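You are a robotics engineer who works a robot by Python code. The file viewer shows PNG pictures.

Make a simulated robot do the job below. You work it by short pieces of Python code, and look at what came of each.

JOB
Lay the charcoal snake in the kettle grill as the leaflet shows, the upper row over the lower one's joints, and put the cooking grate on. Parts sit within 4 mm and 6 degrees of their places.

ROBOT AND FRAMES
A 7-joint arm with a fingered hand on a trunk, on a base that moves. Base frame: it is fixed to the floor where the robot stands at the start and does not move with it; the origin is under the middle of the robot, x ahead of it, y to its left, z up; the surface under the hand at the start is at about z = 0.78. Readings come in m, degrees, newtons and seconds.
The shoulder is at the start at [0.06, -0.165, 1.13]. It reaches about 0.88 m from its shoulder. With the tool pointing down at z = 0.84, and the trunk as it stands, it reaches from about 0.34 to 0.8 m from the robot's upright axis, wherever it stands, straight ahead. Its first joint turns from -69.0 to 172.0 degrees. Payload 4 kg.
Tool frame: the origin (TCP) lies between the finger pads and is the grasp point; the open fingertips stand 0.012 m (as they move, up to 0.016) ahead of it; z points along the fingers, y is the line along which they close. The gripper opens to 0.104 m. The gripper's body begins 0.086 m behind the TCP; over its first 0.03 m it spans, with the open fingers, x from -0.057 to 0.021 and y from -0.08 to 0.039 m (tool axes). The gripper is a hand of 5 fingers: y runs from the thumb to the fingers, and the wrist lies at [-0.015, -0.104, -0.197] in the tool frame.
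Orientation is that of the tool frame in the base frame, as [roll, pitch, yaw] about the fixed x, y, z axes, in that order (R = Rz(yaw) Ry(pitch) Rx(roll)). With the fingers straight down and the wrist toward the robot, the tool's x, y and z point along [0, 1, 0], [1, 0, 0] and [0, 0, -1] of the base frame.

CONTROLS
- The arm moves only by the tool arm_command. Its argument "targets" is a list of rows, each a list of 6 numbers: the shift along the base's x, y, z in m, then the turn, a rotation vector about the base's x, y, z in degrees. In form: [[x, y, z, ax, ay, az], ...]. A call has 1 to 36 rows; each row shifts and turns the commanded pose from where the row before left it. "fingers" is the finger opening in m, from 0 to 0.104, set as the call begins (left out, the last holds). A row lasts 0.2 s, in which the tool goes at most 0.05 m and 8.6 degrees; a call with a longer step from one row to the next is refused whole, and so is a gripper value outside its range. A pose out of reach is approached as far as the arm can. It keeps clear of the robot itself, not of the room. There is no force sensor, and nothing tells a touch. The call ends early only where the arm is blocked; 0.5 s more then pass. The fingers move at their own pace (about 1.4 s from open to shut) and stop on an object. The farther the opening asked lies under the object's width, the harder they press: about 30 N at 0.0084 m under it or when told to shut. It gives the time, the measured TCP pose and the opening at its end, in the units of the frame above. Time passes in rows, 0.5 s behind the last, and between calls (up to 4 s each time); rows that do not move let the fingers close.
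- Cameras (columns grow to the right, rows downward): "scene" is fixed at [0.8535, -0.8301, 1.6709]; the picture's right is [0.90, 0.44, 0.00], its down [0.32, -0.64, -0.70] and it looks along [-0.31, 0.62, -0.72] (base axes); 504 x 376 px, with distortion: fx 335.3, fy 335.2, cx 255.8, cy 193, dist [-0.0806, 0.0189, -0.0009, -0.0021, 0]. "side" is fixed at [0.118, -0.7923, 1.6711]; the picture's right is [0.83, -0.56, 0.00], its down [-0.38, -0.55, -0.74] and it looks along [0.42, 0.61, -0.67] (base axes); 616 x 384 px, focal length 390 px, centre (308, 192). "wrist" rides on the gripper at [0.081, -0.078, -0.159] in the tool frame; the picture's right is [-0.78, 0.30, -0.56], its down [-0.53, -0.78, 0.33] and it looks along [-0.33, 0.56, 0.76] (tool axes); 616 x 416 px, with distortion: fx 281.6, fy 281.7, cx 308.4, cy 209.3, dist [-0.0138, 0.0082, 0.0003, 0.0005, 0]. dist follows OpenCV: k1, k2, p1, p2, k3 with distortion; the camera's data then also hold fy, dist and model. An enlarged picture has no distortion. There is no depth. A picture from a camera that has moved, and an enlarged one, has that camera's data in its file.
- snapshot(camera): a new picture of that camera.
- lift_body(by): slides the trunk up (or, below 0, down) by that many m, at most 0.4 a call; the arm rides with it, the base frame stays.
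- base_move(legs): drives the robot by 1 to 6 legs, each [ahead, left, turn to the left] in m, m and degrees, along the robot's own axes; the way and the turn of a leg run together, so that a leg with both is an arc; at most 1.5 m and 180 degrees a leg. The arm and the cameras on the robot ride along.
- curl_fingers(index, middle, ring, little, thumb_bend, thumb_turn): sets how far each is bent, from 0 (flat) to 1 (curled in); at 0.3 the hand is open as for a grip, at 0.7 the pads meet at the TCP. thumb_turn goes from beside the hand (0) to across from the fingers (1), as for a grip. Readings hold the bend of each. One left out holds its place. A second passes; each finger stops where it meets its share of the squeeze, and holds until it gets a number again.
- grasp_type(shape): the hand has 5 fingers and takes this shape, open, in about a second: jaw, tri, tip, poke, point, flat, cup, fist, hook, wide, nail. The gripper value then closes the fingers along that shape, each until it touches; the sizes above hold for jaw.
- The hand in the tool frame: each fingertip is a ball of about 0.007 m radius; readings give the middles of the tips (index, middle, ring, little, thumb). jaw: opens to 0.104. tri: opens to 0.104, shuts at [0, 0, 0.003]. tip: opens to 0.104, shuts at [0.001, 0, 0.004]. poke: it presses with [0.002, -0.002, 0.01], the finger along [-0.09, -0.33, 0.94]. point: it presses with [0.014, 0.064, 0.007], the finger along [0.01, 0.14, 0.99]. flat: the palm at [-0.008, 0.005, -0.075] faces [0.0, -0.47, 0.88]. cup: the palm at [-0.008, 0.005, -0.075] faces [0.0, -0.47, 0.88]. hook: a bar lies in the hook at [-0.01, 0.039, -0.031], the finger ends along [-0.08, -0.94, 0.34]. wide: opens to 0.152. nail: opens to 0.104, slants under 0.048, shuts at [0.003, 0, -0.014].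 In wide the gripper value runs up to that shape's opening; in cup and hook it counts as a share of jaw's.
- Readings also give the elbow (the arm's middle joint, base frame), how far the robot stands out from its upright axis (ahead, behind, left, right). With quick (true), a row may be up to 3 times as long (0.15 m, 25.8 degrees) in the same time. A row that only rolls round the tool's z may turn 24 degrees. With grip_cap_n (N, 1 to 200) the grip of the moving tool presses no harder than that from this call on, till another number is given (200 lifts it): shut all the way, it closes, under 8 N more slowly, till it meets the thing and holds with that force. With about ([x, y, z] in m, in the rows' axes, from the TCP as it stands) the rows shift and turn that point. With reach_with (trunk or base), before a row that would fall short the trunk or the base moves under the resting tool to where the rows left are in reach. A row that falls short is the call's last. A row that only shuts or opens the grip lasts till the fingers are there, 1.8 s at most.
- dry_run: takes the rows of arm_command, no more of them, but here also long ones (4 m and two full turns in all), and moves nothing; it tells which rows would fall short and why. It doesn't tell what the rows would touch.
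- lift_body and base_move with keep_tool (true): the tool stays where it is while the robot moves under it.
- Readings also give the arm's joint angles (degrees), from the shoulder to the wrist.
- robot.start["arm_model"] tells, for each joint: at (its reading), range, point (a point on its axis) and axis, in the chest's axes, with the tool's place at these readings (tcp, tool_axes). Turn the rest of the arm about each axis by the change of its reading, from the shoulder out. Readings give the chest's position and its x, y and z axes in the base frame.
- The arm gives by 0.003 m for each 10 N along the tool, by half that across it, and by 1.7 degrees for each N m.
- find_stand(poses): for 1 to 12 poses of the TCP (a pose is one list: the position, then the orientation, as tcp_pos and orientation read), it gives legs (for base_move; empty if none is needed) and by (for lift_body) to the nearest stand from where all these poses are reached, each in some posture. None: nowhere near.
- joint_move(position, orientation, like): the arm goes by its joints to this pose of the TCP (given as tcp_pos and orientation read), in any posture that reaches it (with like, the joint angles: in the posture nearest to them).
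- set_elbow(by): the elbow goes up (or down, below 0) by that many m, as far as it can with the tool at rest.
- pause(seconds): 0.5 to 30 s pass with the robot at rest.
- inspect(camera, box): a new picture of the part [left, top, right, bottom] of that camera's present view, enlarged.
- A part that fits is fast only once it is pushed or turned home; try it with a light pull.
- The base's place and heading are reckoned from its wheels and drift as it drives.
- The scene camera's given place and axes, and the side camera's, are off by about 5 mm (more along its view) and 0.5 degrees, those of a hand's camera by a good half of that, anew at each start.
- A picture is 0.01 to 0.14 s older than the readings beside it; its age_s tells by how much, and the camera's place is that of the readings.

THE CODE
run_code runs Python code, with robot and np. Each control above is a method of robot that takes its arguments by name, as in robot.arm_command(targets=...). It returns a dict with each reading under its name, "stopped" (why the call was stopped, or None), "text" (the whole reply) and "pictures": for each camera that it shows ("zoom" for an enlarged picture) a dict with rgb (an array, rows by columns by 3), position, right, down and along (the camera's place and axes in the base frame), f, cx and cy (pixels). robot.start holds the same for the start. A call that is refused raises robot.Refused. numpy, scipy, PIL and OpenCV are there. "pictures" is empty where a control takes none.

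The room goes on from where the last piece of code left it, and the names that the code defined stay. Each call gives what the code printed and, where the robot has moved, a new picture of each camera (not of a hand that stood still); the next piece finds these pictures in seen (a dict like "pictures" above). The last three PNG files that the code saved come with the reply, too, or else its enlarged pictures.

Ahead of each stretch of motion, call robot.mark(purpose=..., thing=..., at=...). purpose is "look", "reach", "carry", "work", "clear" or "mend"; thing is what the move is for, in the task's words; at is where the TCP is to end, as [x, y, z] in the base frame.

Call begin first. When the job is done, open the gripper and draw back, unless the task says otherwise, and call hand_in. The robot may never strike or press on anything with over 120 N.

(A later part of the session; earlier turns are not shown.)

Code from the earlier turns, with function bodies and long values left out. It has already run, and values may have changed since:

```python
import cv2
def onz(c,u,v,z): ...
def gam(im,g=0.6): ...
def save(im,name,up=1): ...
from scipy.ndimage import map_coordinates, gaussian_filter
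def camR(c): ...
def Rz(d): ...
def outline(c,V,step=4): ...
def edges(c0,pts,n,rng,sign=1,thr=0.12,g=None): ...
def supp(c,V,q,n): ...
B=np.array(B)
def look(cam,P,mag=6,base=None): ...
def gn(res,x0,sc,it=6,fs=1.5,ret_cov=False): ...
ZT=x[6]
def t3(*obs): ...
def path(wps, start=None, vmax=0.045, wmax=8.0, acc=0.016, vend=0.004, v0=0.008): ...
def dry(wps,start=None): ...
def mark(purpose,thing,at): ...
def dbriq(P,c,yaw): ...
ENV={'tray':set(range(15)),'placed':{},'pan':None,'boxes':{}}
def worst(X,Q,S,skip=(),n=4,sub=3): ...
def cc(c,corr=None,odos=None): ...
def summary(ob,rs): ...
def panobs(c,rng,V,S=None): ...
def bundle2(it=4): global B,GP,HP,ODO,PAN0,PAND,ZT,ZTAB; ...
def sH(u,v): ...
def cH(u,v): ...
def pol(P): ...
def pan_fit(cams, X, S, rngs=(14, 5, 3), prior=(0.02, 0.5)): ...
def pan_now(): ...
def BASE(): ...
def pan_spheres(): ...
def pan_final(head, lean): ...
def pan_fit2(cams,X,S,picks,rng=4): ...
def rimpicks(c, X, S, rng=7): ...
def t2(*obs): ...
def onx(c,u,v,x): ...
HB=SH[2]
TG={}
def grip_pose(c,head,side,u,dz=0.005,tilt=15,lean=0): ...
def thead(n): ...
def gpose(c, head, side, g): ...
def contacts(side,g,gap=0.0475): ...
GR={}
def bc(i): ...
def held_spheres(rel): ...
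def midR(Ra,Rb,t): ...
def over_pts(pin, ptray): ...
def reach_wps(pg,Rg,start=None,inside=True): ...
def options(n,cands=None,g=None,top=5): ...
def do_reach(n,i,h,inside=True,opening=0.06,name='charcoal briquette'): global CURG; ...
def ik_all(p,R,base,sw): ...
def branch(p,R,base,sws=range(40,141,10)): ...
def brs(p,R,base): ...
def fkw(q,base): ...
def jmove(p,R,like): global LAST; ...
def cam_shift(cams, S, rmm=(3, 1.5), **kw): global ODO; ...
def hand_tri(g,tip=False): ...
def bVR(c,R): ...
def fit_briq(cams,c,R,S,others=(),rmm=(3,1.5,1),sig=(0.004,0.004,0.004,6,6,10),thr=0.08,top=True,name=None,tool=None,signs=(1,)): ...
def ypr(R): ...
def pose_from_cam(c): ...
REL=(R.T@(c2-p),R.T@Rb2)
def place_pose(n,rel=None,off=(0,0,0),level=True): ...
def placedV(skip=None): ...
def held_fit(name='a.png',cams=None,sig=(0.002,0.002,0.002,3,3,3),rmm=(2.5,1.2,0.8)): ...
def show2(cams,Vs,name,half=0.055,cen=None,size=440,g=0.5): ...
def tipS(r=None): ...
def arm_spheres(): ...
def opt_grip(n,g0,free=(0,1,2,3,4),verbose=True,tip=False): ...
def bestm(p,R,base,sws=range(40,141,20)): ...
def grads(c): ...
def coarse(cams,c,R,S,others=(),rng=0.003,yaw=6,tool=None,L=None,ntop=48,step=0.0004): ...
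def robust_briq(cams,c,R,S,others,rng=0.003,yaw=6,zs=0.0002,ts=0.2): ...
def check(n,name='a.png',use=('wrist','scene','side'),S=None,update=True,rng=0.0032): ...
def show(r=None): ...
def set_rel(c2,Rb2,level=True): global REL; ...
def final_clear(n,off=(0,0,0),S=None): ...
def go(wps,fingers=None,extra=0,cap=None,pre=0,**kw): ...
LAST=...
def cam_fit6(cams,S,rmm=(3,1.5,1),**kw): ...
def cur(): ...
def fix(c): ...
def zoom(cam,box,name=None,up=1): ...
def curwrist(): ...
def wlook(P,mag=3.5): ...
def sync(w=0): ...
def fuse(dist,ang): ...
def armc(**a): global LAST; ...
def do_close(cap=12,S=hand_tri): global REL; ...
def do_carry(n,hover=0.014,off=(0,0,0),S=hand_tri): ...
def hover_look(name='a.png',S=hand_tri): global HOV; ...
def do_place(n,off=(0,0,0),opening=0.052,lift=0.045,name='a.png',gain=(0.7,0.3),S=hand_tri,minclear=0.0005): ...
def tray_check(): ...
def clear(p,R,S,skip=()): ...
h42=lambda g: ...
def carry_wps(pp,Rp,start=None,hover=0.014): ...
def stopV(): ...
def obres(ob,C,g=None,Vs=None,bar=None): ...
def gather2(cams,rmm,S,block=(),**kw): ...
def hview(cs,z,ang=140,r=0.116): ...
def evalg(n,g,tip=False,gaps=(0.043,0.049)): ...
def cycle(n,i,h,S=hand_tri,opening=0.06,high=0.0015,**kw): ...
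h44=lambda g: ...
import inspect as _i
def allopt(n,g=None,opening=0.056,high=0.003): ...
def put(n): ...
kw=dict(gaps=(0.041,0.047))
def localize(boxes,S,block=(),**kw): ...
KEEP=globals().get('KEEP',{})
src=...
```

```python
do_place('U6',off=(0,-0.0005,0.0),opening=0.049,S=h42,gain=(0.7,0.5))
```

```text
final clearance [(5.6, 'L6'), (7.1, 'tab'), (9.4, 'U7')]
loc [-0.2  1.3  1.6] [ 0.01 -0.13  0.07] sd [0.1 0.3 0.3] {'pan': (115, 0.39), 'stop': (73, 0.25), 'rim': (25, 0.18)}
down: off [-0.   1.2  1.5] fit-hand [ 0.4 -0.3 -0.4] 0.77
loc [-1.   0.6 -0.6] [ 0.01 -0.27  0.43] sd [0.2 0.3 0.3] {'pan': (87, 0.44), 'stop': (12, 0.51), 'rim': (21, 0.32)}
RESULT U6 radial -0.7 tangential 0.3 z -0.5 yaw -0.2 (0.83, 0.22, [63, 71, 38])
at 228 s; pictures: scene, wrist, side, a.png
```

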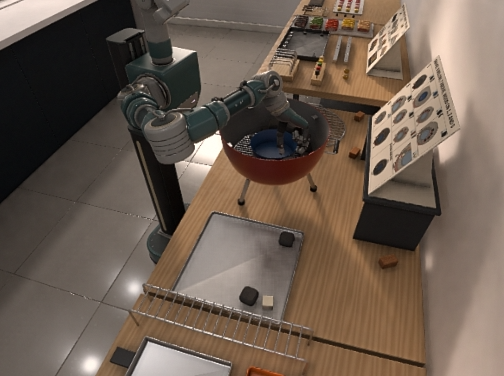

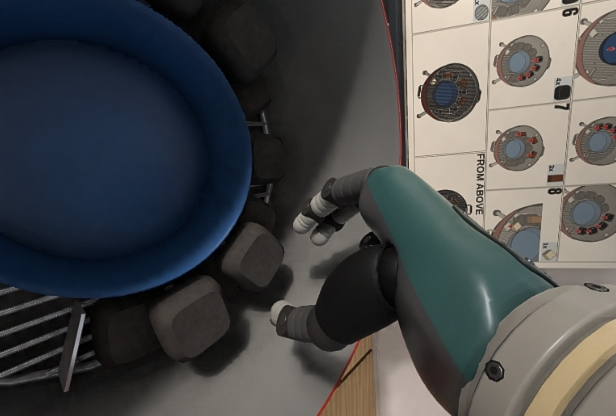

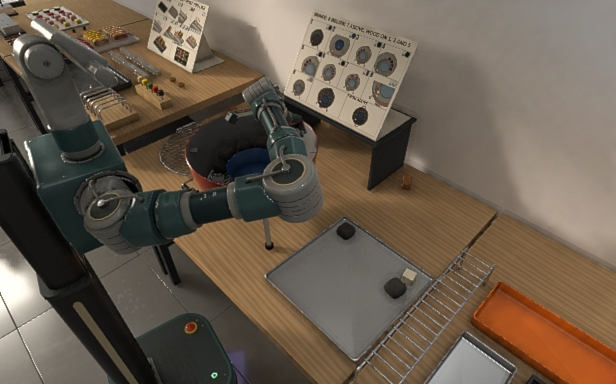

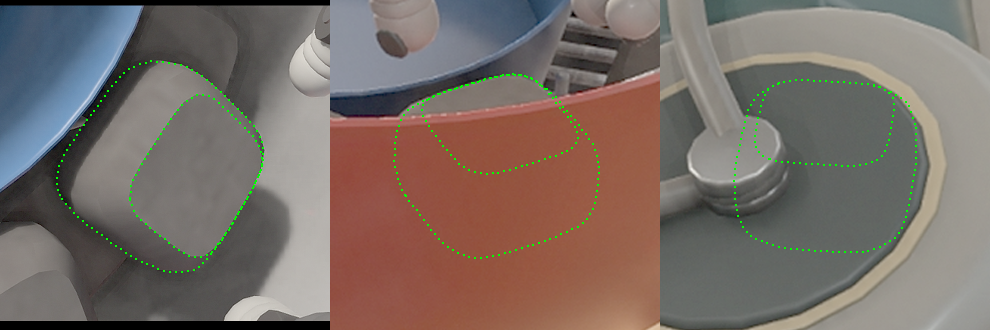

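```python
GR['U5']=np.array([0.004,0.0072,11,-14,0,0.0011]); evalg('U5',GR['U5'],**kw)
cycle('U5',14,89,S=h42,opening=0.056,high=0.002,off=(0,-0.0012,0))
```

```text
U5 [  0.004    0.0072  11.     -14.       0.       0.0011]  [[-4.0, 14.0], [3.0, -1.0], [-14.0, 2.0]]  | L5 6.8 U6 8.1 bowl 11.4 hndl 16.6 | L5 6.1 U6 6.2 bowl 11.4 hndl 16.6
reach 19 [('b14', 3.8, np.float64(17.5)), ('rim2', 17.4, np.float64(18.0)), ('cube', 23.7, np.float64(17.0)), ('U6', 26.1, np.float64(0.0)), ('bowl', 29.7, np.float64(5.5))] every row is in reach
t 232.2 q [77.4, 57.8, -86.7, 53.3, 113.4, -73.8, -104.1] elb [0.2997, -0.4408, 1.0841]
seen [-0.4  0.3 -0.1] (0.91, 0.24, [116, 76]) hand err [-0.4 -1.6  1.8]
gap 0.0415 moved [-0.  -1.7  0.7] ypr [0.5 0.2 0.3] (0.83, 0.28, [97, 62]) tips [[-25.0, -3.0, 13.0], [29.0, 4.0, -2.0], [30.0, -13.0, 1.0]]
rel [ 5.3 -1.7  9.1]
carry 22 [('bowl', 12.3), ('U6', 15.8), ('L5', 19.9)] held [('U6', 8.8), ('pan', 10.5), ('L6', 14.1)] every row is in reach
t 238.2 q [98.8, 27.7, -90.5, 90.6, 95.8, -68.9, -21.4] elb [0.4135, -0.3074, 1.1776]
loc [-0.4  0.3 -0.9] [ 0.06 -0.46 -0.01] sd [0.2 0.3 0.3] {'pan': (91, 0.48), 'rim': (25, 0.17)}
held: shift [ 0.4 -0.2 -0.8] dypr [ 2.6 -0.5 -0.2] (0.74, 0.23, [38, 58, 37, 4]) gap 0.0391
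at 238 s; pictures: scene, wrist, side, b.png, a.png
```

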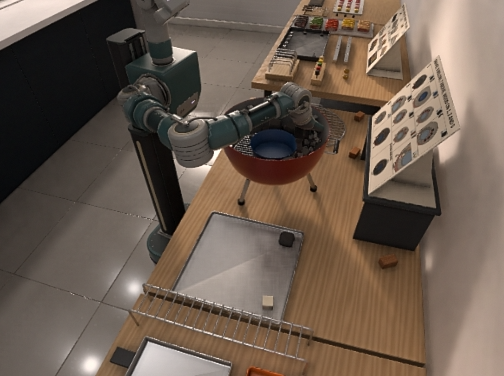

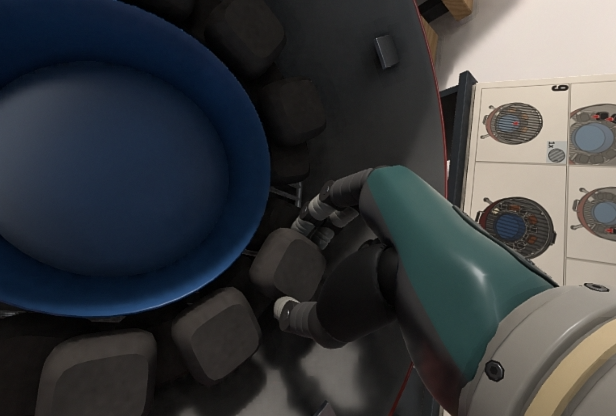

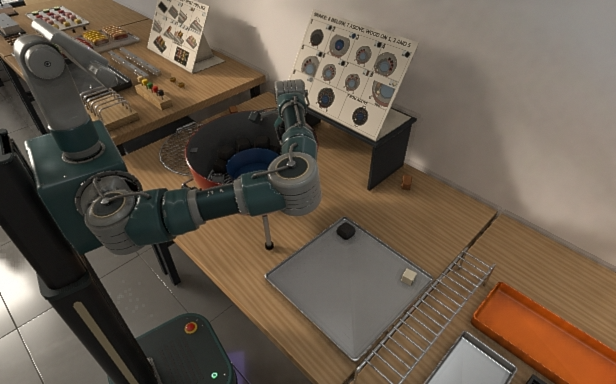

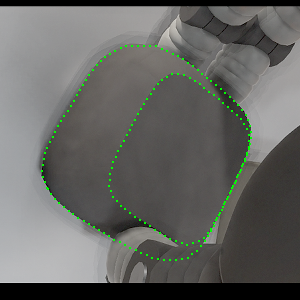

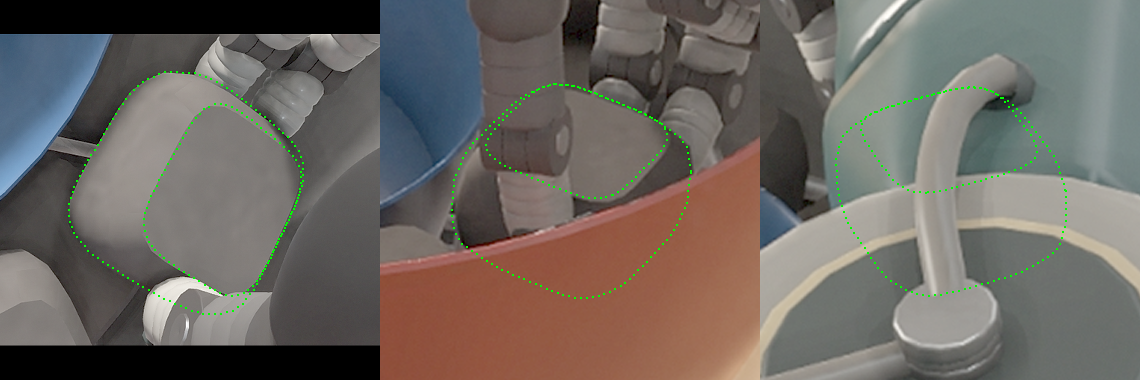

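```python
do_place('U5',off=(0,-0.0012,0.0004),opening=0.049,S=h42,gain=(0.7,0.6))
```

```text
final clearance [(6.3, 'L5'), (7.8, 'U6'), (11.1, 'bowl')]
loc [0.1 0.2 1.4] [ 0.07 -0.02 -0.01] sd [0.2 0.3 0.3] {'pan': (103, 0.33), 'rim': (25, 0.29)}
down: off [-0.3  0.3  0.9] fit-hand [-0.7  0.1 -0.7] 0.75
loc [ 0.7 -0.7  0.6] [ 0.05 -0.28  0.01] sd [0.3 0.3 0.4] {'pan': (119, 0.48), 'rim': (22, 0.51)}
RESULT U5 radial 0.3 tangential -1.3 z -0.4 yaw -1.2 (0.76, 0.36, [55, 106, 46, 21])
at 241 s; pictures: scene, wrist, side, a.png
```

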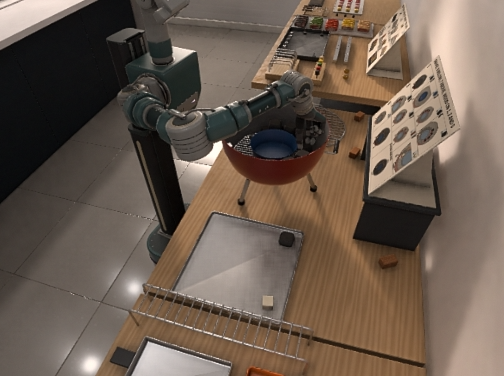

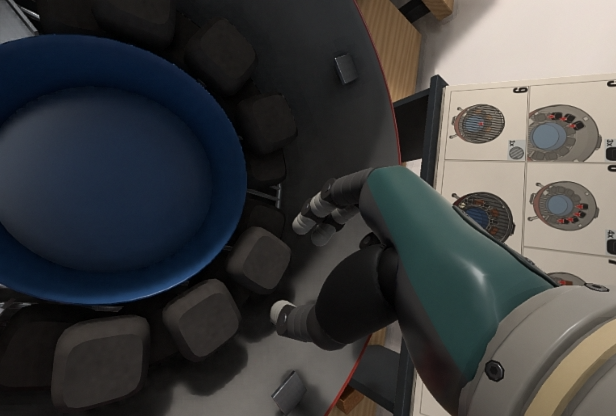

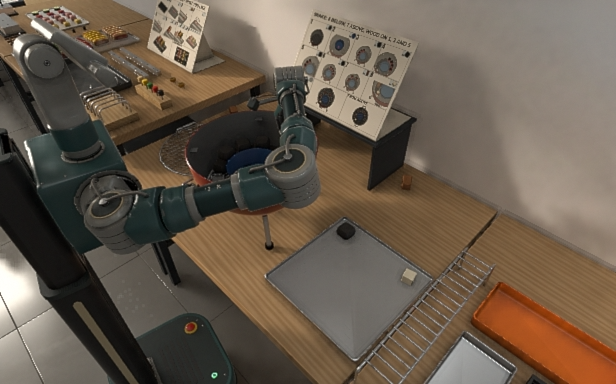

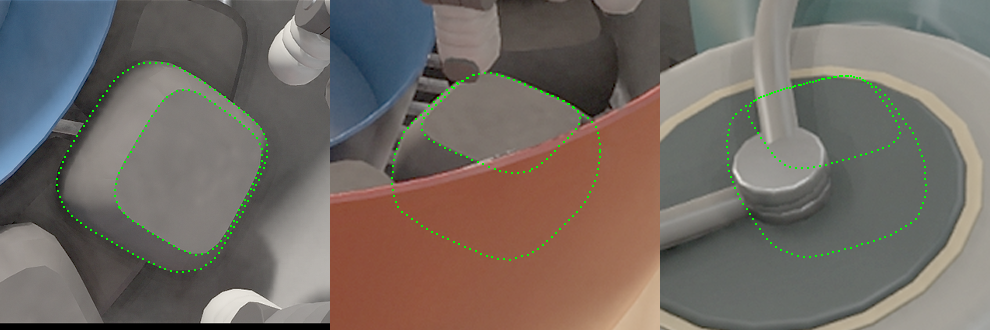

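```python
KEEP['U5']=[zoom('wrist',[300,346,403,416]),zoom('wrist',[380,0,483,70])]
for n in ('U2','U3','U6'): check(n,None,S=h42(0.05))
GR['U4']=np.array([0.0085,0.0098,10,3.5,0,0]); evalg('U4',GR['U4'],**kw)
cycle('U4',3,99,S=h44,opening=0.058,high=0.0,off=(0.0008,-0.0005,0))
```

```text
RESULT U2 radial -0.1 tangential 0.3 z 0.5 yaw -0.7 (0.64, 0.58, [70, 62, 26, 21, 69, 50])
RESULT U3 radial 0.5 tangential 1.1 z -0.4 yaw 0.6 (0.65, 0.54, [59, 80, 5, 10, 33, 22])
RESULT U6 radial -0.7 tangential -1.0 z -0.4 yaw -0.7 (0.81, 0.34, [61, 114, 36])
U4 [ 0.0085  0.0098 10.      3.5     0.      0.    ]  [[-8.0, 8.0], [-2.0, 10.0], [-18.0, 13.0]]  | U3 4.2 U5 4.3 bowl 8.8 L5 16.0 | U3 2.5 U5 3.3 bowl 8.8 L5 15.8
reach 17 [('b3', 5.0, np.float64(16.0)), ('rim0', 10.9, np.float64(16.0)), ('rim1', 22.3, np.float64(16.0)), ('bowl', 24.6, np.float64(0.0)), ('U5', 27.5, np.float64(0.0))] every row is in reach
t 245.4 q [71.2, 44.4, -78.1, 61.2, 119.9, -72.0, -95.2] elb [0.3523, -0.3847, 1.051]
seen [-1.3 -0.9  0.7] (0.73, 0.24, [131, 53]) hand err [ 0.6  0.7 -0.7]
gap 0.04 moved [ 0.9  0.  -0.4] ypr [0.2 0.1 0. ] (0.75, 0.25, [100, 50]) tips [[-28.0, -7.0, 8.0], [29.0, 1.0, 9.0], [28.0, -17.0, 12.0]]
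rel [ 9.1 -1.2 11.7]
carry 21 [('bowl', 10.4), ('U3', 11.3), ('U5', 13.3)] held [('pan', 10.9), ('U5', 11.3), ('U3', 12.1)] every row is in reach
t 251.4 q [90.8, 23.5, -80.9, 78.0, 117.6, -69.5, -61.8] elb [0.4278, -0.2829, 1.1313]
loc [-0.3  0.1  0.6] [ 0.29 -0.04 -0.  ] sd [0.2 0.3 0.3] {'pan': (100, 0.51), 'rim': (26, 0.45)}
held: shift [-0.6  1.8  0.2] dypr [-5.7 -0.1  0.7] (0.3, 0.94, [25, 34, 58, 18, 9, 10]) gap 0.0
at 251 s; pictures: scene, wrist, side, b.png, a.png
```

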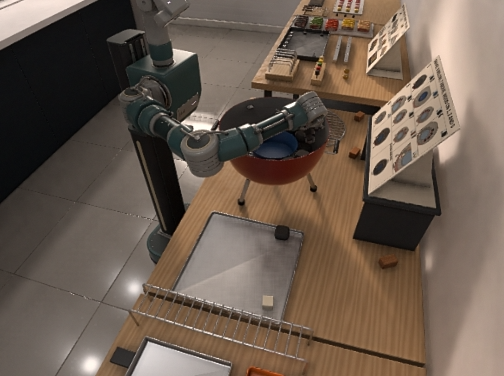

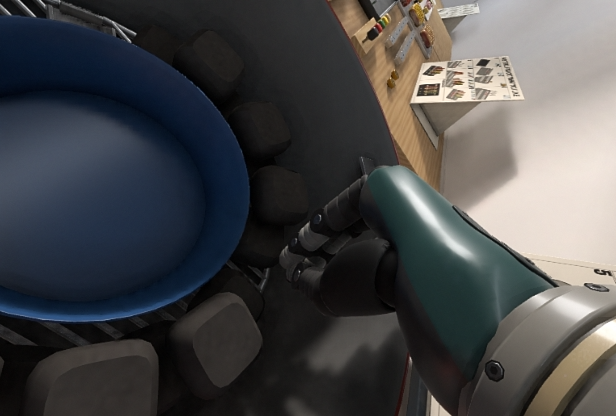

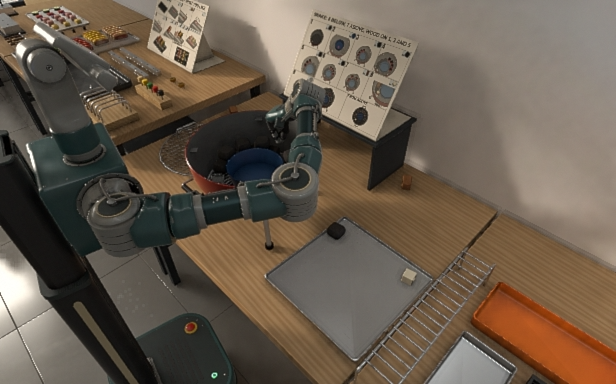

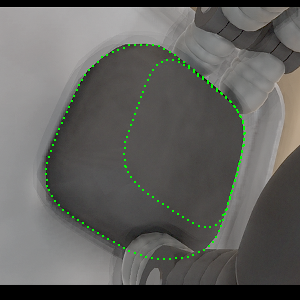

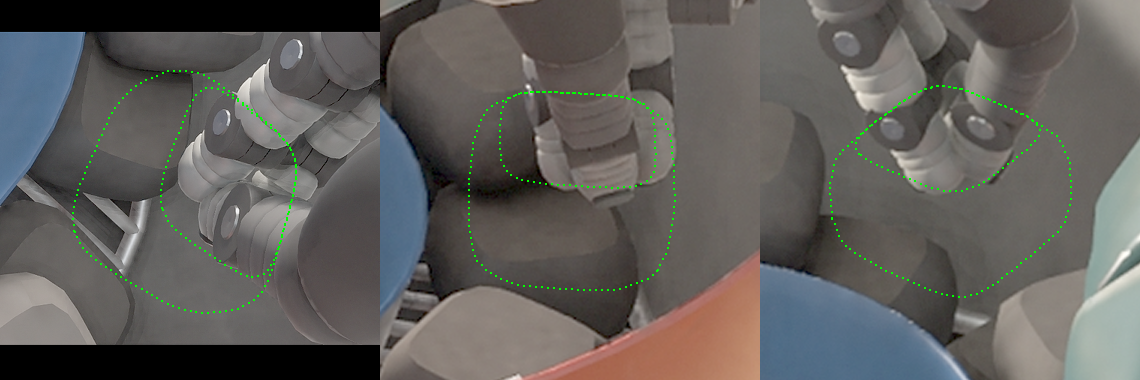

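```python
c=bc(3)+[-0.02,0.015,0]
cams=[look('scene',c,6),look('side',c,6)]
save(np.hstack([cv2.resize(gam(k['rgb'],0.6),(770,int(770*k['rgb'].shape[0]/k['rgb'].shape[1])))[:480] for k in cams]),'a.png')
print(LAST['text'])
```

```text
clock: 251.4
tcp_pos: [0.6099, 0.0751, 0.9881]
orientation: [176.7, 10.1, -160.5]
finger_gap: 0.0
shape: tri
bend: [0.7, 0.71, 1.0, 1.0, 0.71, 1.0]
fingertips: [[0.0092, 0.0009, 0.0041], [-0.0087, 0.0023, 0.0033], [-0.0254, -0.0032, -0.0669], [-0.0371, -0.0047, -0.0712], [-0.0009, -0.0037, 0.0019]]
joint angles: [90.8, 23.5, -80.9, 78.0, 117.6, -69.5, -61.8]
elbow: [0.4278, -0.2829, 1.1313]
joints allow a turn about the tool's z of: [220.0, -110.0]
trunk travel left (down, up): [-0.624, 0.286]
robot x, y, heading: [0.045, -0.0011, -0.0]
stands out: [0.639, 0.24, 0.24, 0.357]
chest position: [0.0516, -0.0021, 1.1209]
chest axes: [[1.0, -0.0004, -0.0032], [0.0004, 1.0, 0.0015], [0.0032, -0.0015, 1.0]]
at 251 s; pictures: a.png
```

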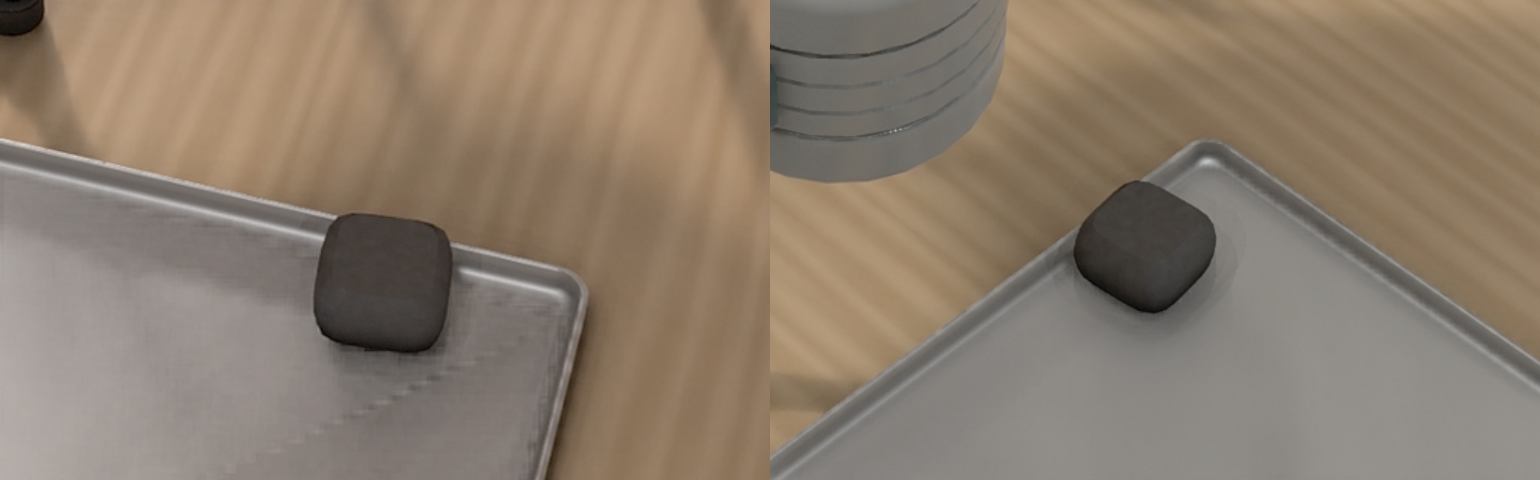

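```python
X,e=t3((cams[0],385*504/770,255*504/770),(cams[1],(1145-770)*616/770,222*616/770)); print(X,e)
S_=np.vstack([hand_tri(0.0),arm_spheres()]); best=None
for y0 in (5,15,25):
    c1,R1,s1=coarse(cams,np.r_[X[:2],ZT+HB/2],Rz(y0),S_,(),0.005,6,step=0.0005); print(c1,ypr(R1),s1)
    if best is None or s1>best[2]: best=(c1,R1,s1)
c2,R2,info=fit_briq(cams,best[0],best[1],S_,(),rmm=(1.5,1,0.7),sig=(0.003,0.003,0.002,3,3,5),top=True,thr=0.05); print(c2,ypr(R2),info, 'was',bc(3),B[3])
V=bVR(c2,R2); show2(cams,[V,V[-48:]],'a.png',0.045,c2,450)
```

```text
[ 0.6313 -0.1889  0.8126] [0.0003, 0.0003]
[ 0.6318 -0.1894  0.7983] [11.  0.  0.] 0.82
[ 0.6318 -0.1899  0.7983] [16.5  0.   0. ] 0.87
[ 0.6318 -0.1894  0.7983] [19.  0.  0.] 0.87
[ 0.6319 -0.1895  0.798 ] [16.2 -0.1 -0. ] {'n': [100, 47, 112, 39], 'med': 0.26, 'sd': array([0. , 0.1, 0.1, 0.2, 0.2, 0.2])} was [ 0.6562 -0.2069  0.7983] [ 0.6562 -0.2069  8.8319]
at 251 s; pictures: a.png
```

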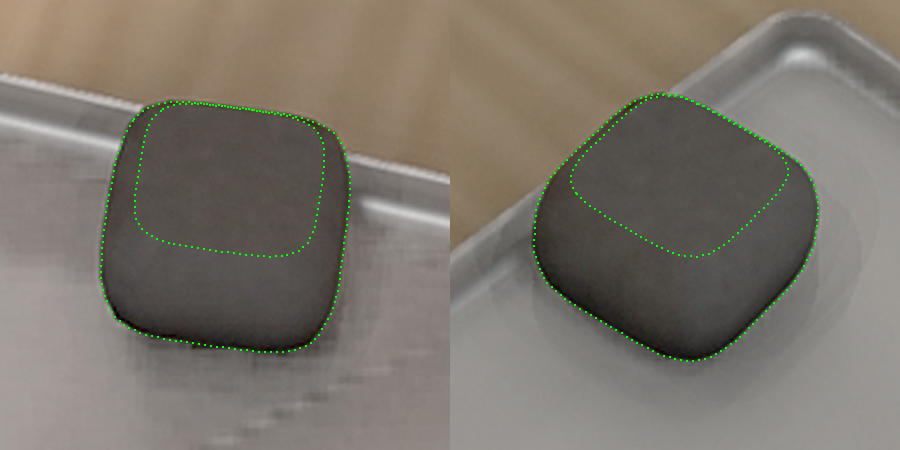

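```python
B[3]=[c2[0],c2[1],ypr(R2)[0]]; ENV['tray']={3}
for g in ([0.0085,0.0098,10,3.5,0,0],[0.006,0.007,8,2.5,0,0],[0.006,0.008,6,3,0,0],[0.005,0.008,6,3,0,0],[0.005,0.008,4,3,0,0],[0.004,0.008,4,3,0,0],[0.005,0.007,4,3,0,0],[0.0065,0.0065,6,3,0,0],[0.0075,0.006,7,3,0,0],[0.004,0.009,3,3,0,0],[0.003,0.009,2,3,0,0]):
    evalg('U4',g,gaps=(0.041,0.047))
allopt('U4',[0.005,0.008,5,3,0,0],0.058,0)
```

```text
U4 [0.0085, 0.0098, 10, 3.5, 0, 0]  [[-8.0, 8.0], [-2.0, 10.0], [-18.0, 13.0]]  | U3 4.2 U5 4.3 bowl 8.8 L5 16.0 | U3 2.5 U5 3.3 bowl 8.8 L5 15.8
U4 [0.006, 0.007, 8, 2.5, 0, 0]  [[-6.0, 6.0], [1.0, 7.0], [-16.0, 9.0]]  | U3 2.0 U5 2.3 bowl 8.9 L5 13.6 | U3 -0.1 U5 1.2 bowl 8.9 L5 13.5
U4 [0.006, 0.008, 6, 3, 0, 0]  [[-6.0, 7.0], [1.0, 8.0], [-16.0, 10.0]]  | U3 2.6 U5 2.9 bowl 7.1 L5 14.4 | U3 0.7 U5 1.7 bowl 7.1 L5 14.2
U4 [0.005, 0.008, 6, 3, 0, 0]  [[-5.0, 7.0], [2.0, 8.0], [-15.0, 10.0]]  | U3 2.1 U5 2.5 bowl 8.1 L5 14.4 | U3 0.2 U5 1.3 bowl 8.1 L5 14.2
U4 [0.005, 0.008, 4, 3, 0, 0]  [[-5.0, 7.0], [2.0, 9.0], [-15.0, 10.0]]  | U3 2.3 U5 2.7 bowl 6.2 hndl 13.9 | U3 0.5 U5 1.4 bowl 6.2 hndl 13.9
U4 [0.004, 0.008, 4, 3, 0, 0]  [[-4.0, 7.0], [3.0, 9.0], [-14.0, 10.0]]  | U3 1.8 U5 2.3 bowl 7.2 L5 14.3 | U3 0.1 U5 1.0 bowl 7.2 L5 14.2
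U4 [0.005, 0.007, 4, 3, 0, 0]  [[-5.0, 6.0], [2.0, 8.0], [-15.0, 9.0]]  | U3 1.9 U5 2.1 bowl 6.1 L5 13.3 | U3 -0.0 U5 0.9 bowl 6.1 L5 13.2
U4 [0.0065, 0.0065, 6, 3, 0, 0]  [[-6.0, 5.0], [0.0, 7.0], [-16.0, 9.0]]  | U5 2.2 U3 2.3 bowl 6.5 L5 12.9 | U3 0.3 U5 1.0 bowl 6.5 L5 12.7
U4 [0.0075, 0.006, 7, 3, 0, 0]  [[-8.0, 5.0], [-1.0, 6.0], [-17.0, 8.0]]  | U5 2.1 U3 2.3 bowl 6.4 L5 12.4 | U3 0.6 U5 1.0 bowl 6.4 L5 12.2
U4 [0.004, 0.009, 3, 3, 0, 0]  [[-4.0, 8.0], [3.0, 10.0], [-14.0, 11.0]]  | U3 2.4 U5 3.1 bowl 6.4 hndl 14.2 | U3 0.8 U5 1.6 bowl 6.4 hndl 14.2
U4 [0.003, 0.009, 2, 3, 0, 0]  [[-3.0, 8.0], [4.0, 10.0], [-13.0, 10.0]]  | U3 2.1 U5 2.7 bowl 6.5 hndl 14.1 | U3 0.5 U5 1.2 bowl 6.5 hndl 14.1
3 16 turn -94 [('bowl', -12), ('floor', 13), ('rim0', 14)] m 38
3 106 turn -4 [('rim0', 9), ('floor', 13), ('rim1', 45)] m 34
at 251 s; pictures: none, as the robot has not moved
```

```python
GR['U4']=np.array([0.0058,0.0076,6,3.3,0,0]); evalg('U4',GR['U4'],**kw)
t=TG['U4']; h=B[3,2]+90; pg,Rg=gpose(bc(3),h,t['side'],GR['U4']); p,R=cur()
wp=[(p+[0,0,0.035],R,0.02)]+reach_wps(pg,Rg,start=(p+[0,0,0.035],R)); wp=wp[:-1]+[(pg+[0,0,0.018],Rg,0.003,0.022),(pg,Rg,0,0.011)]
X,Q=path(wp); print(len(X),worst(X[:4],Q[:4],hand_tri(0.04),('floor',),3),worst(X[3:],Q[3:],hand_tri(0.058),('floor',),5,2),dry(wp).split('\n')[0],X[:5,2])
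```

```text
U4 [0.0058 0.0076 6.     3.3    0.     0.    ]  [[-6.0, 6.0], [1.0, 8.0], [-16.0, 10.0]]  | U3 2.4 U5 2.4 bowl 7.3 L5 13.8 | U3 0.5 U5 1.3 bowl 7.3 L5 13.6
19 [('bowl', 11.3, np.float64(0.0)), ('U3', 13.4, np.float64(0.0)), ('U5', 15.0, np.float64(0.0))] [('b3', 4.5, np.float64(15.0)), ('rim0', 8.3, np.float64(15.0)), ('bowl', 38.4, np.float64(4.5)), ('rim1', 44.2, np.float64(15.0)), ('tab', 60.4, np.float64(2.0))] every row is in reach [0.9885 1.0045 1.0348 1.0701 1.0921]
at 251 s; pictures: scene, wrist, side
```

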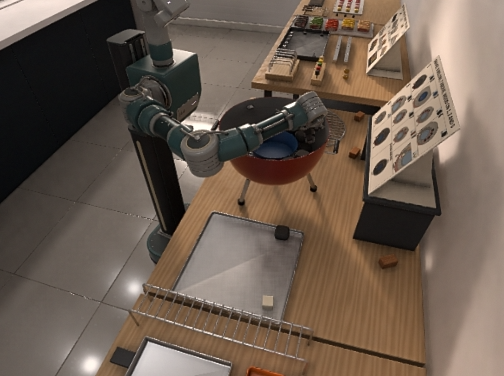

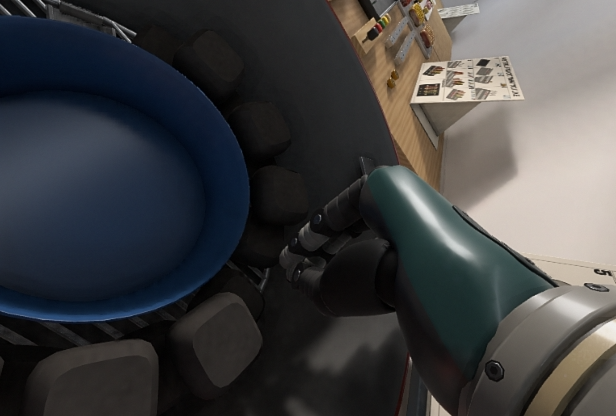

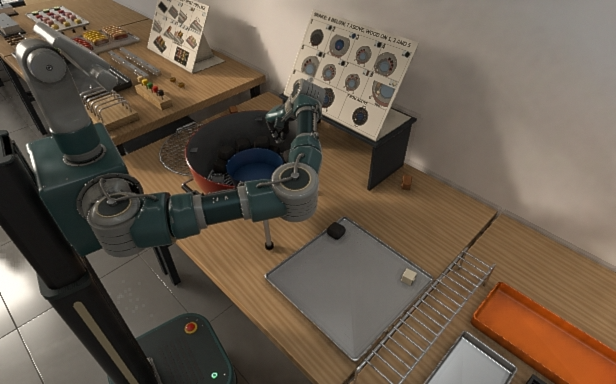

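```python
CURG=('U4',3,h,pg,Rg); mark('mend','charcoal briquette',pg); go(wp,fingers=0.058)
do_close(cap=9)
p,R=cur(); g0=LAST['finger_gap']; mark('carry','charcoal briquette',place_pose('U4')[0]); go([(p+[0,0,0.02],R,0,0.012)])
print('gap',g0,LAST['finger_gap'])
if LAST['finger_gap']>0.03:
    p,R=cur(); c=p+R@REL[0]; Rb=R@REL[1]; cams=[wlook(c,4),look('scene',c,8),look('side',c,8)]
    c2,Rb2,info=robust_briq(cams,c,Rb,np.vstack([h44(0.046),arm_spheres()]),[],0.0024,4.5,0.0007,1.5); print(((c2-c)*1000).round(1),(ypr(Rb2)-ypr(Rb)).round(1),info)
    V=bVR(c,Rb); show2(cams,[V,V[-48:]],'a.png',0.045,c,380)
```

```text
t 255.3 q [72.4, 43.8, -81.1, 63.7, 121.0, -76.7, -96.6] elb [0.3548, -0.387, 1.0527]
seen [-0.5 -0.1  0.6] (0.76, 0.2, [110, 53]) hand err [-0.9  0.2 -0.8]
gap 0.0436 moved [ 0.9 -0.2  0.1] ypr [ 0.7 -0.1 -0.3] (0.73, 0.18, [90, 52]) tips [[-29.0, -5.0, 6.0], [29.0, 4.0, 7.0], [29.0, -14.0, 10.0]]
rel [ 5.7 -1.5  9.9]
gap 0.0436 0.0432
[-0.   0.1 -0.2] [0.1 0.6 0.7] (0.74, 0.14, [97, 50])
at 258 s; pictures: scene, wrist, side, b.png, a.png
```

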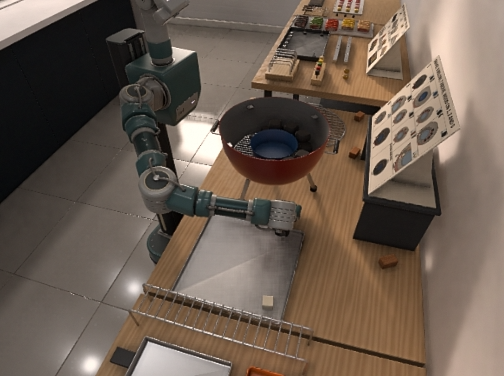

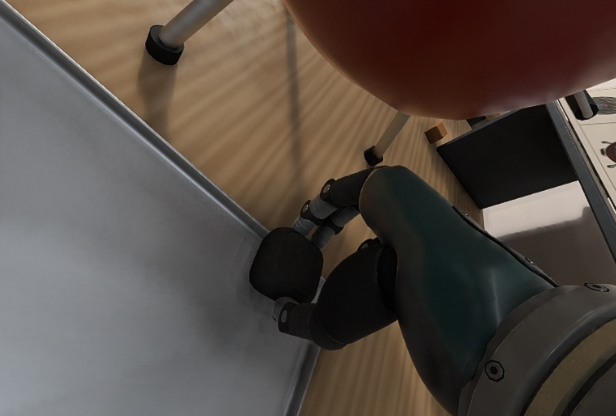

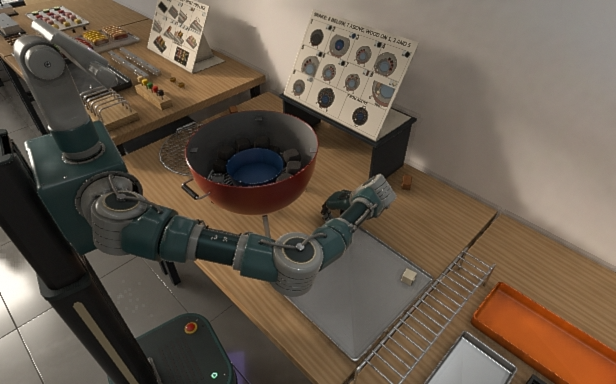

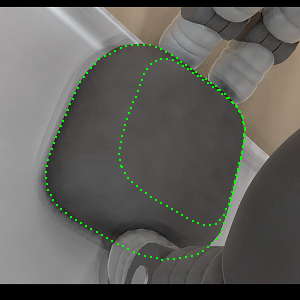

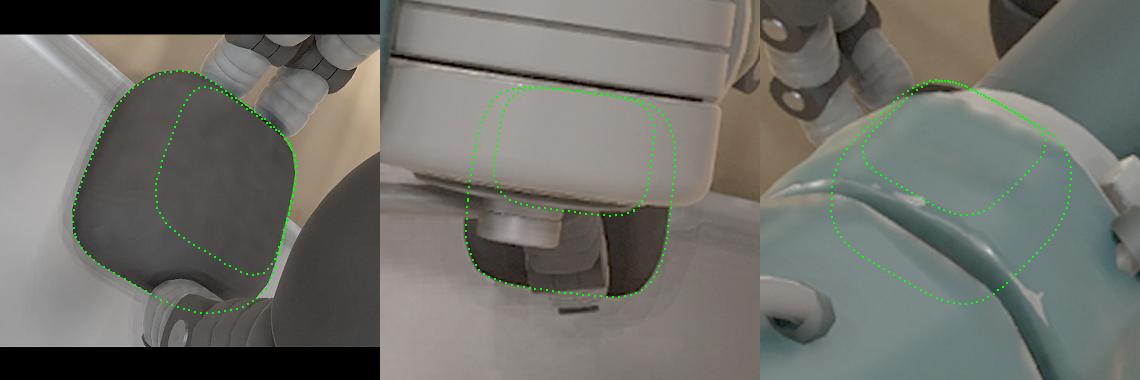

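```python
KEEP['U4']=[zoom('wrist',[400,95,503,165])]
KEEP['fixW']=dict(a=[look('scene',[0.972,-0.151,0.795],6),look('side',[0.972,-0.151,0.795],6)],b=[look('scene',[0.74,0.33,0.795],6),look('side',[0.74,0.33,0.795],6)],c=[look('scene',[0.69,0.61,0.795],6),look('side',[0.69,0.61,0.795],6)],cube=[look('scene',[0.693,-0.43,0.795],6),look('side',[0.693,-0.43,0.795],6)])
for n in ('U1','U2','U3','U5'): check(n,None,use=('scene','side'),S=h44(0.046),update=False)
if do_carry('U4',S=h44,off=(0.0012,-0.0004,0)): hover_look(S=h44)
```

```text
RESULT U1 radial -0.1 tangential 1.3 z -0.6 yaw 0.6 (0.73, 0.39, [58, 43, 65, 44])
RESULT U2 radial 1.5 tangential -0.1 z -0.5 yaw -1.2 (0.68, 0.44, [51, 37, 69, 50])
RESULT U3 radial 1.1 tangential 0.8 z -0.4 yaw 0.7 (0.7, 0.44, [57, 39, 62, 50])
RESULT U5 radial 0.5 tangential -1.4 z -0.3 yaw -1.1 (0.93, 0.27, [52, 19, 68, 53])
carry 21 [('bowl', 8.3), ('U3', 8.7), ('U5', 11.1)] held [('pan', 11.3), ('U5', 11.5), ('U3', 12.1)] every row is in reach
t 262.1 q [89.1, 21.6, -80.3, 74.7, 117.9, -72.8, -61.4] elb [0.432, -0.2685, 1.1306]
loc [ 0.1  0.1 -0.4] [ 0.23 -0.07 -0.01] sd [0.2 0.3 0.3] {'pan': (100, 0.55), 'rim': (26, 0.39)}
held: shift [ 0.1  0.2 -0.5] dypr [-0.2  0.8  1. ] (0.73, 0.59, [29, 53, 98, 31, 21, 15]) gap 0.0429
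at 262 s; pictures: scene, wrist, side, a.png
```

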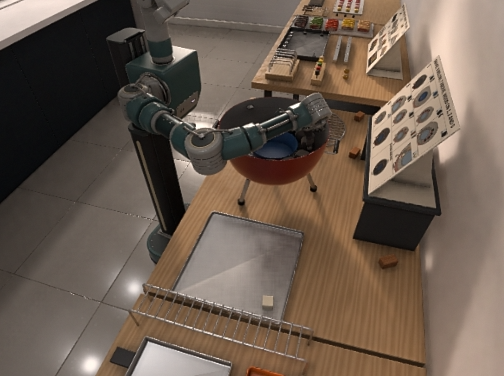

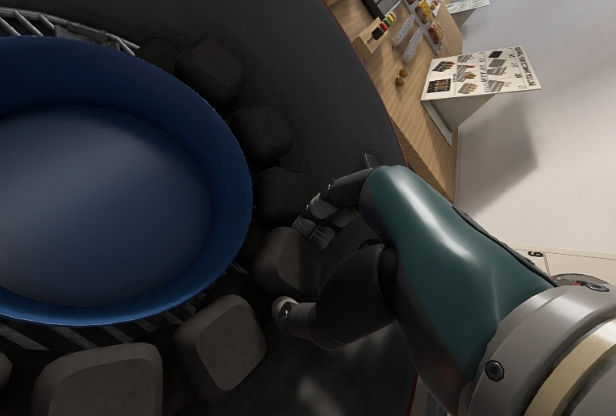

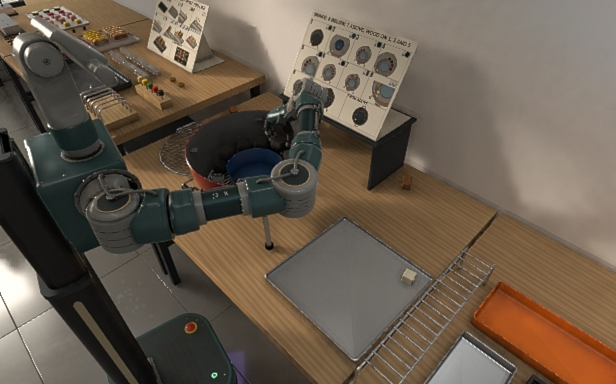

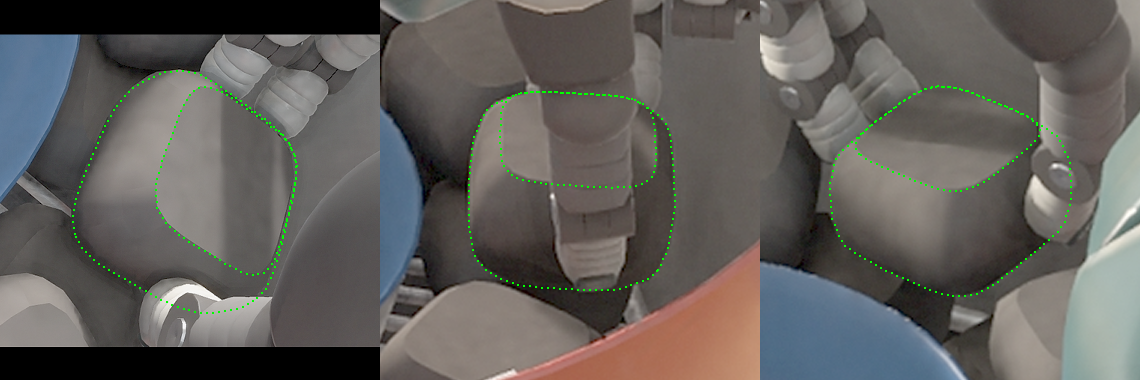

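```python
do_place('U4',off=(0.0011,-0.0007,0.0002),opening=0.0485,S=lambda g:hand_tri(g-0.002),gain=(0.7,0.5),minclear=0.0003)
for n in ('U3','U5'): check(n,None,S=h44(0.05))
```

```text
final clearance [(1.5, 'U3'), (1.9, 'U5'), (7.2, 'bowl')]
loc [0.3 0.6 0.4] [ 0.09 -0.05 -0.  ] sd [0.2 0.3 0.3] {'pan': (104, 0.49), 'rim': (29, 0.29)}
down: off [0.4 0.7 0. ] fit-hand [-0.   0.1 -0.6] 0.58
loc [-0.4  1.  -0.4] [ 0.11 -0.01 -0.01] sd [0.2 0.3 0.3] {'pan': (97, 0.77), 'rim': (37, 0.26)}
RESULT U4 radial 1.8 tangential -0.7 z -0.5 yaw 0.1 (0.73, 0.62, [46, 95, 28, 50, 14])
RESULT U3 radial 0.8 tangential 1.9 z -0.2 yaw 0.7 (0.74, 0.38, [58, 71, 17, 29, 62, 50])
RESULT U5 radial 0.3 tangential -1.5 z -0.6 yaw -1.3 (0.72, 0.49, [56, 117, 26, 21])
at 265 s; pictures: scene, wrist, side, a.png
```

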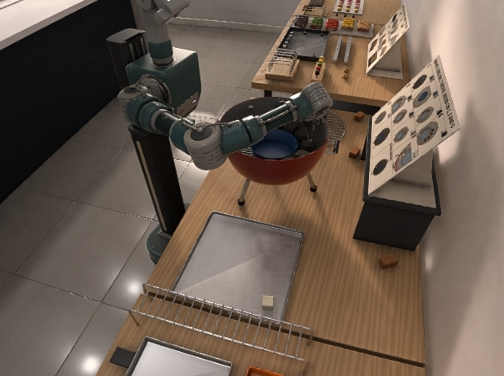

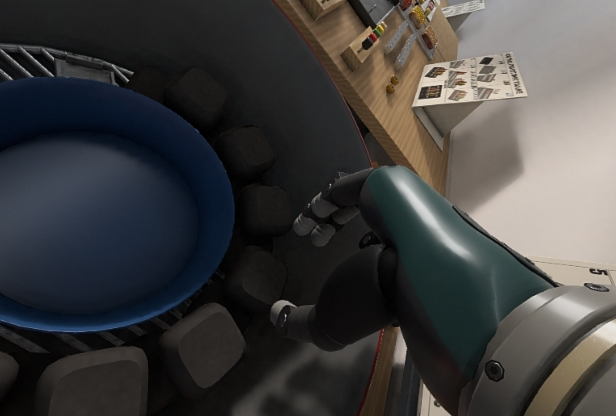

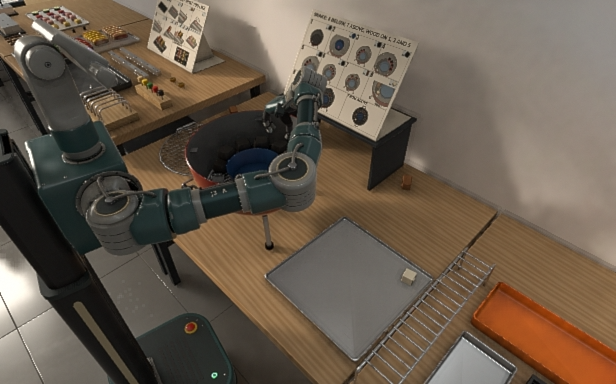

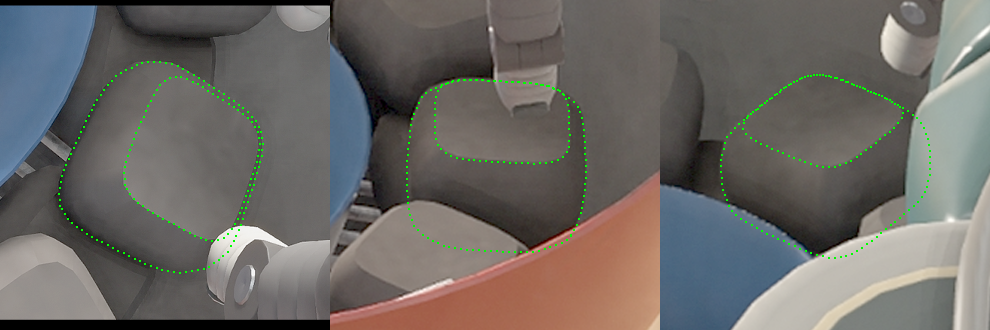

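```python
def sheet(cams,name,w=520,g=0.7,nc=3):
    ims=[]
    for k in cams:
        im=gam(k['rgb'],g); h=int(w*im.shape[0]/im.shape[1]); im=cv2.resize(im,(w,h),interpolation=cv2.INTER_AREA); pad=np.zeros((int(w*0.75),w,3),np.uint8); pad[:h]=im[:pad.shape[0]]; ims.append(pad)
    while len(ims)%nc: ims.append(np.zeros_like(ims[0]))
    save(np.vstack([np.hstack(ims[i:i+nc]) for i in range(0,len(ims),nc)]),name)
F=KEEP['fixW']
sheet(F['a']+[KEEP['U5'][0]]+F['b']+[KEEP['U4'][0]]+F['c']+[KEEP['U5'][1]],'a.png')
```

```text
at 265 s; pictures: a.png
```

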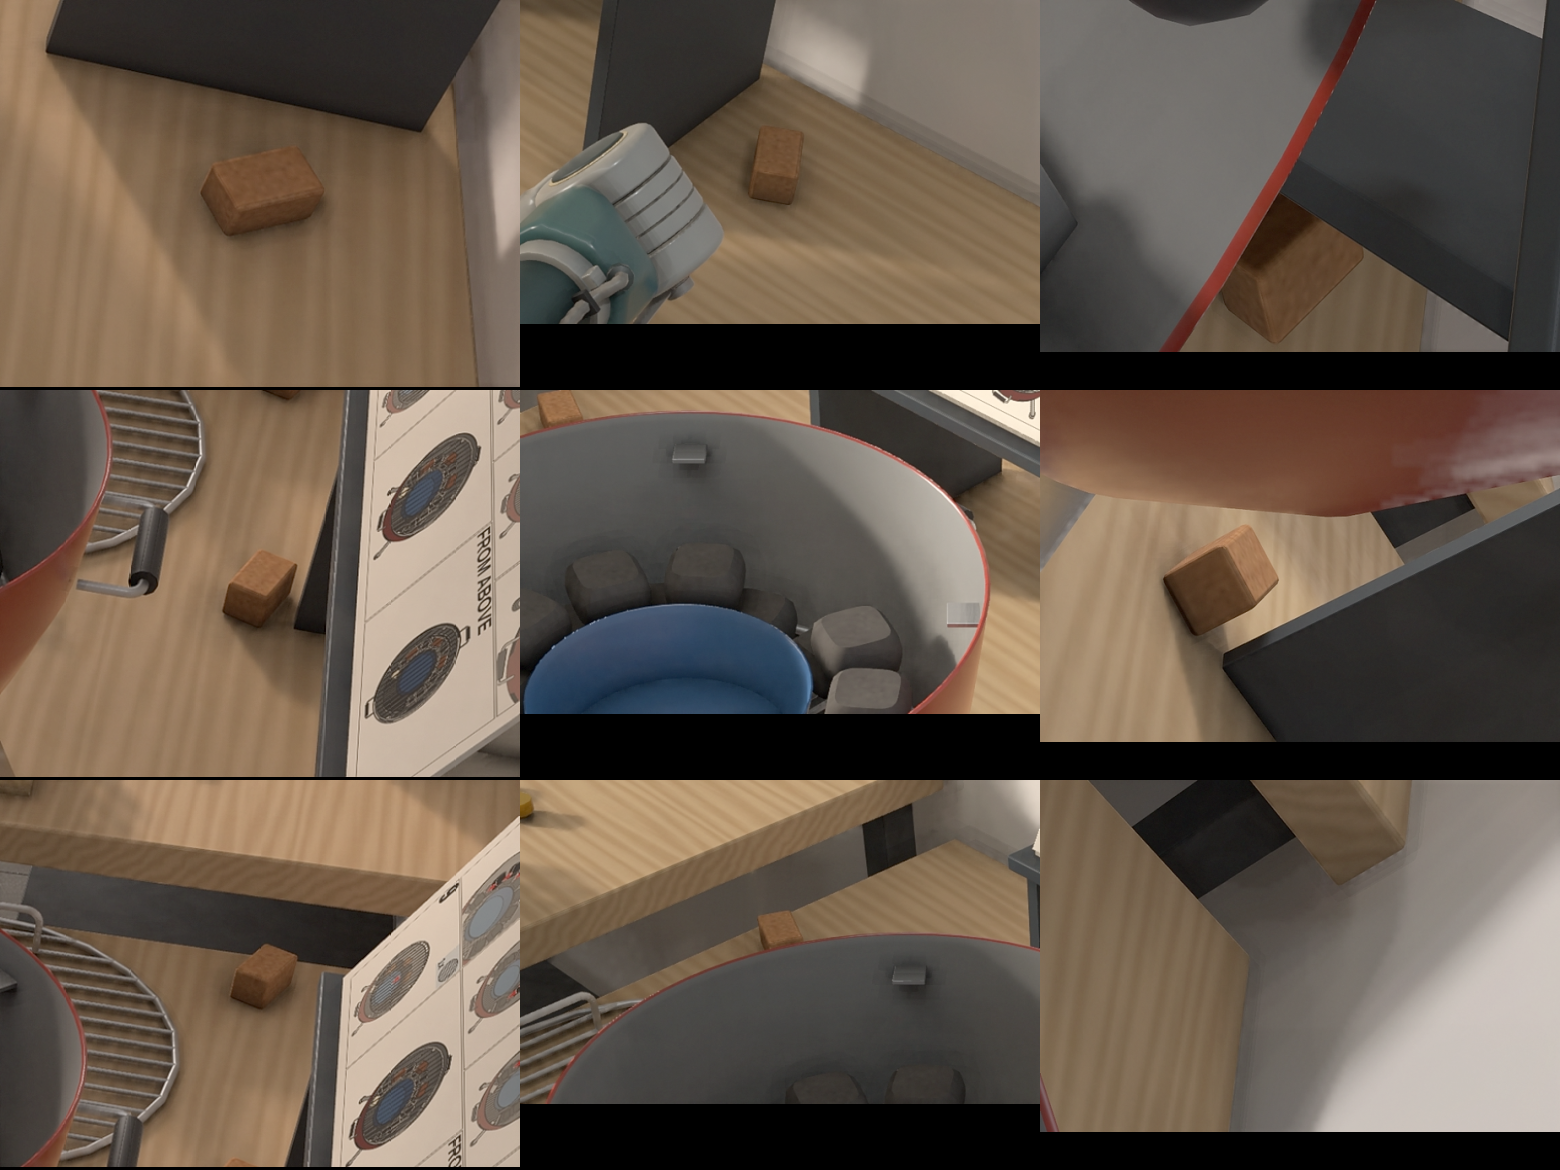

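```python
ZTAB=0.7805
_d=np.array([(a,b,c) for a in np.linspace(0,1,4) for b in np.linspace(0,1,4) for c in np.linspace(0,1,4) if max(a,b,c)==1]); _d/=np.linalg.norm(_d,axis=1)[:,None]
def box_local(L,W,H,r):
    h=np.array([L,W,H])/2-r; return np.concatenate([(h+r*_d)*[a,b,c] for c in (-1,1) for a in (-1,1) for b in (-1,1)])
def orange(c):
    if '_o' not in c:
        f=gaussian_filter(c['rgb'].astype(float),(1.0,1.0,0))+6; c['_o']=8*np.log(f[...,0]/f[...,1])
    return c['_o']
def box_fit(cams,x0,sig,rmm=(4,2,1),masks=None,feat=orange,sign=-1,thr=0.08,z0=ZTAB,camsig=0.0):
    # x: x,y,yaw,L,W,H,r ; optional picture shift for each camera
    x0=np.array(x0,float); n=len(cams); x=np.r_[x0,np.zeros(2*n)]; sg=np.r_[sig,[max(camsig,1e-6)]*(2*n)]; xx0=x.copy()
    Vf=lambda x:box_local(*x[3:7])@Rz(x[2]).T+[x[0],x[1],z0+x[5]/2]
    for r_ in rmm:
        ob=[]; V=Vf(x)
        for j,cm in enumerate(cams):
            k=cc(cm); ppm=k['f']/((V.mean(0)-k['position'])@camR(k)[:,2]); p,nn=outline(k,V,max(3,ppm*0.0015))
            if masks and masks[j] is not None: ok=masks[j](k,p,V); p,nn=p[ok],nn[ok]
            q,nn=edges(cm,p,nn,max(2.5,r_*ppm/1000),sign,thr*min(1,2500/ppm),feat(cm))
            if len(q)>3: ob.append((j,k,q,nn,ppm))
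        def res(x):
            V=Vf(x); return np.concatenate([(supp(k,V,q,nn)/ppm+nn@x[7+2*j:9+2*j])/0.0003*0.5 for j,k,q,nn,ppm in ob]+[(x-xx0)/sg])
        s=gn(res,x,[1e-3,1e-3,1,1e-3,1e-3,1e-3,1e-3]+[1e-3]*(2*n),5,0.5); x=s.x
    print('box',x[:2].round(4),round(x[2],1),(x[3:7]*1000).round(1),'n',[len(o_[2]) for o_ in ob],'med',np.median(np.abs(s.fun[:-len(x)])).round(2),'shifts',(x[7:]*1000).round(1) if camsig else '')
    return x[:7],Vf(x)
camsB=[KEEP['U1_grate'][3],KEEP['U1b'][3],KEEP['U2'][3],KEEP['U2b'][3],KEEP['U4'][0],F['b'][0]]
k=cc(KEEP['U2b'][3]); tp=[onz(k,u,v,0.808) for u,v in ((256,68),(182,130),(364,280),(431,215))]; tp=np.array(tp); print(tp.mean(0),np.degrees(np.arctan2(*(tp[1]-tp[2])[1::-1])),np.linalg.norm(tp[1]-tp[2]),np.linalg.norm(tp[1]-tp[0]))
xb,Vb=box_fit(camsB,[*tp.mean(0)[:2],np.degrees(np.arctan2(*(tp[1]-tp[2])[1::-1])),0.05,0.028,0.027,0.002],[.01,.01,10,.005,.005,.005,.001],camsig=0.001)
show2(camsB[:3],[Vb],'a.png',0.045,Vb.mean(0),500,0.7); show2(camsB[3:],[Vb],'b.png',0.045,Vb.mean(0),500,0.7)
```

```text
[0.7385 0.3322 0.808 ] 78.85640821986367 0.04723936723078558 0.026636300069768512
box [0.7395 0.3319] 80.4 [50.  30.2 28.1  3.3] n [120, 63, 131, 86, 8, 65] med 0.27 shifts [-0.1 -0.1  0.6  0.3  0.2 -0.1 -0.6  0.3 -0.5  0.2  0.7  1. ]
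at 265 s; pictures: a.png, b.png
```

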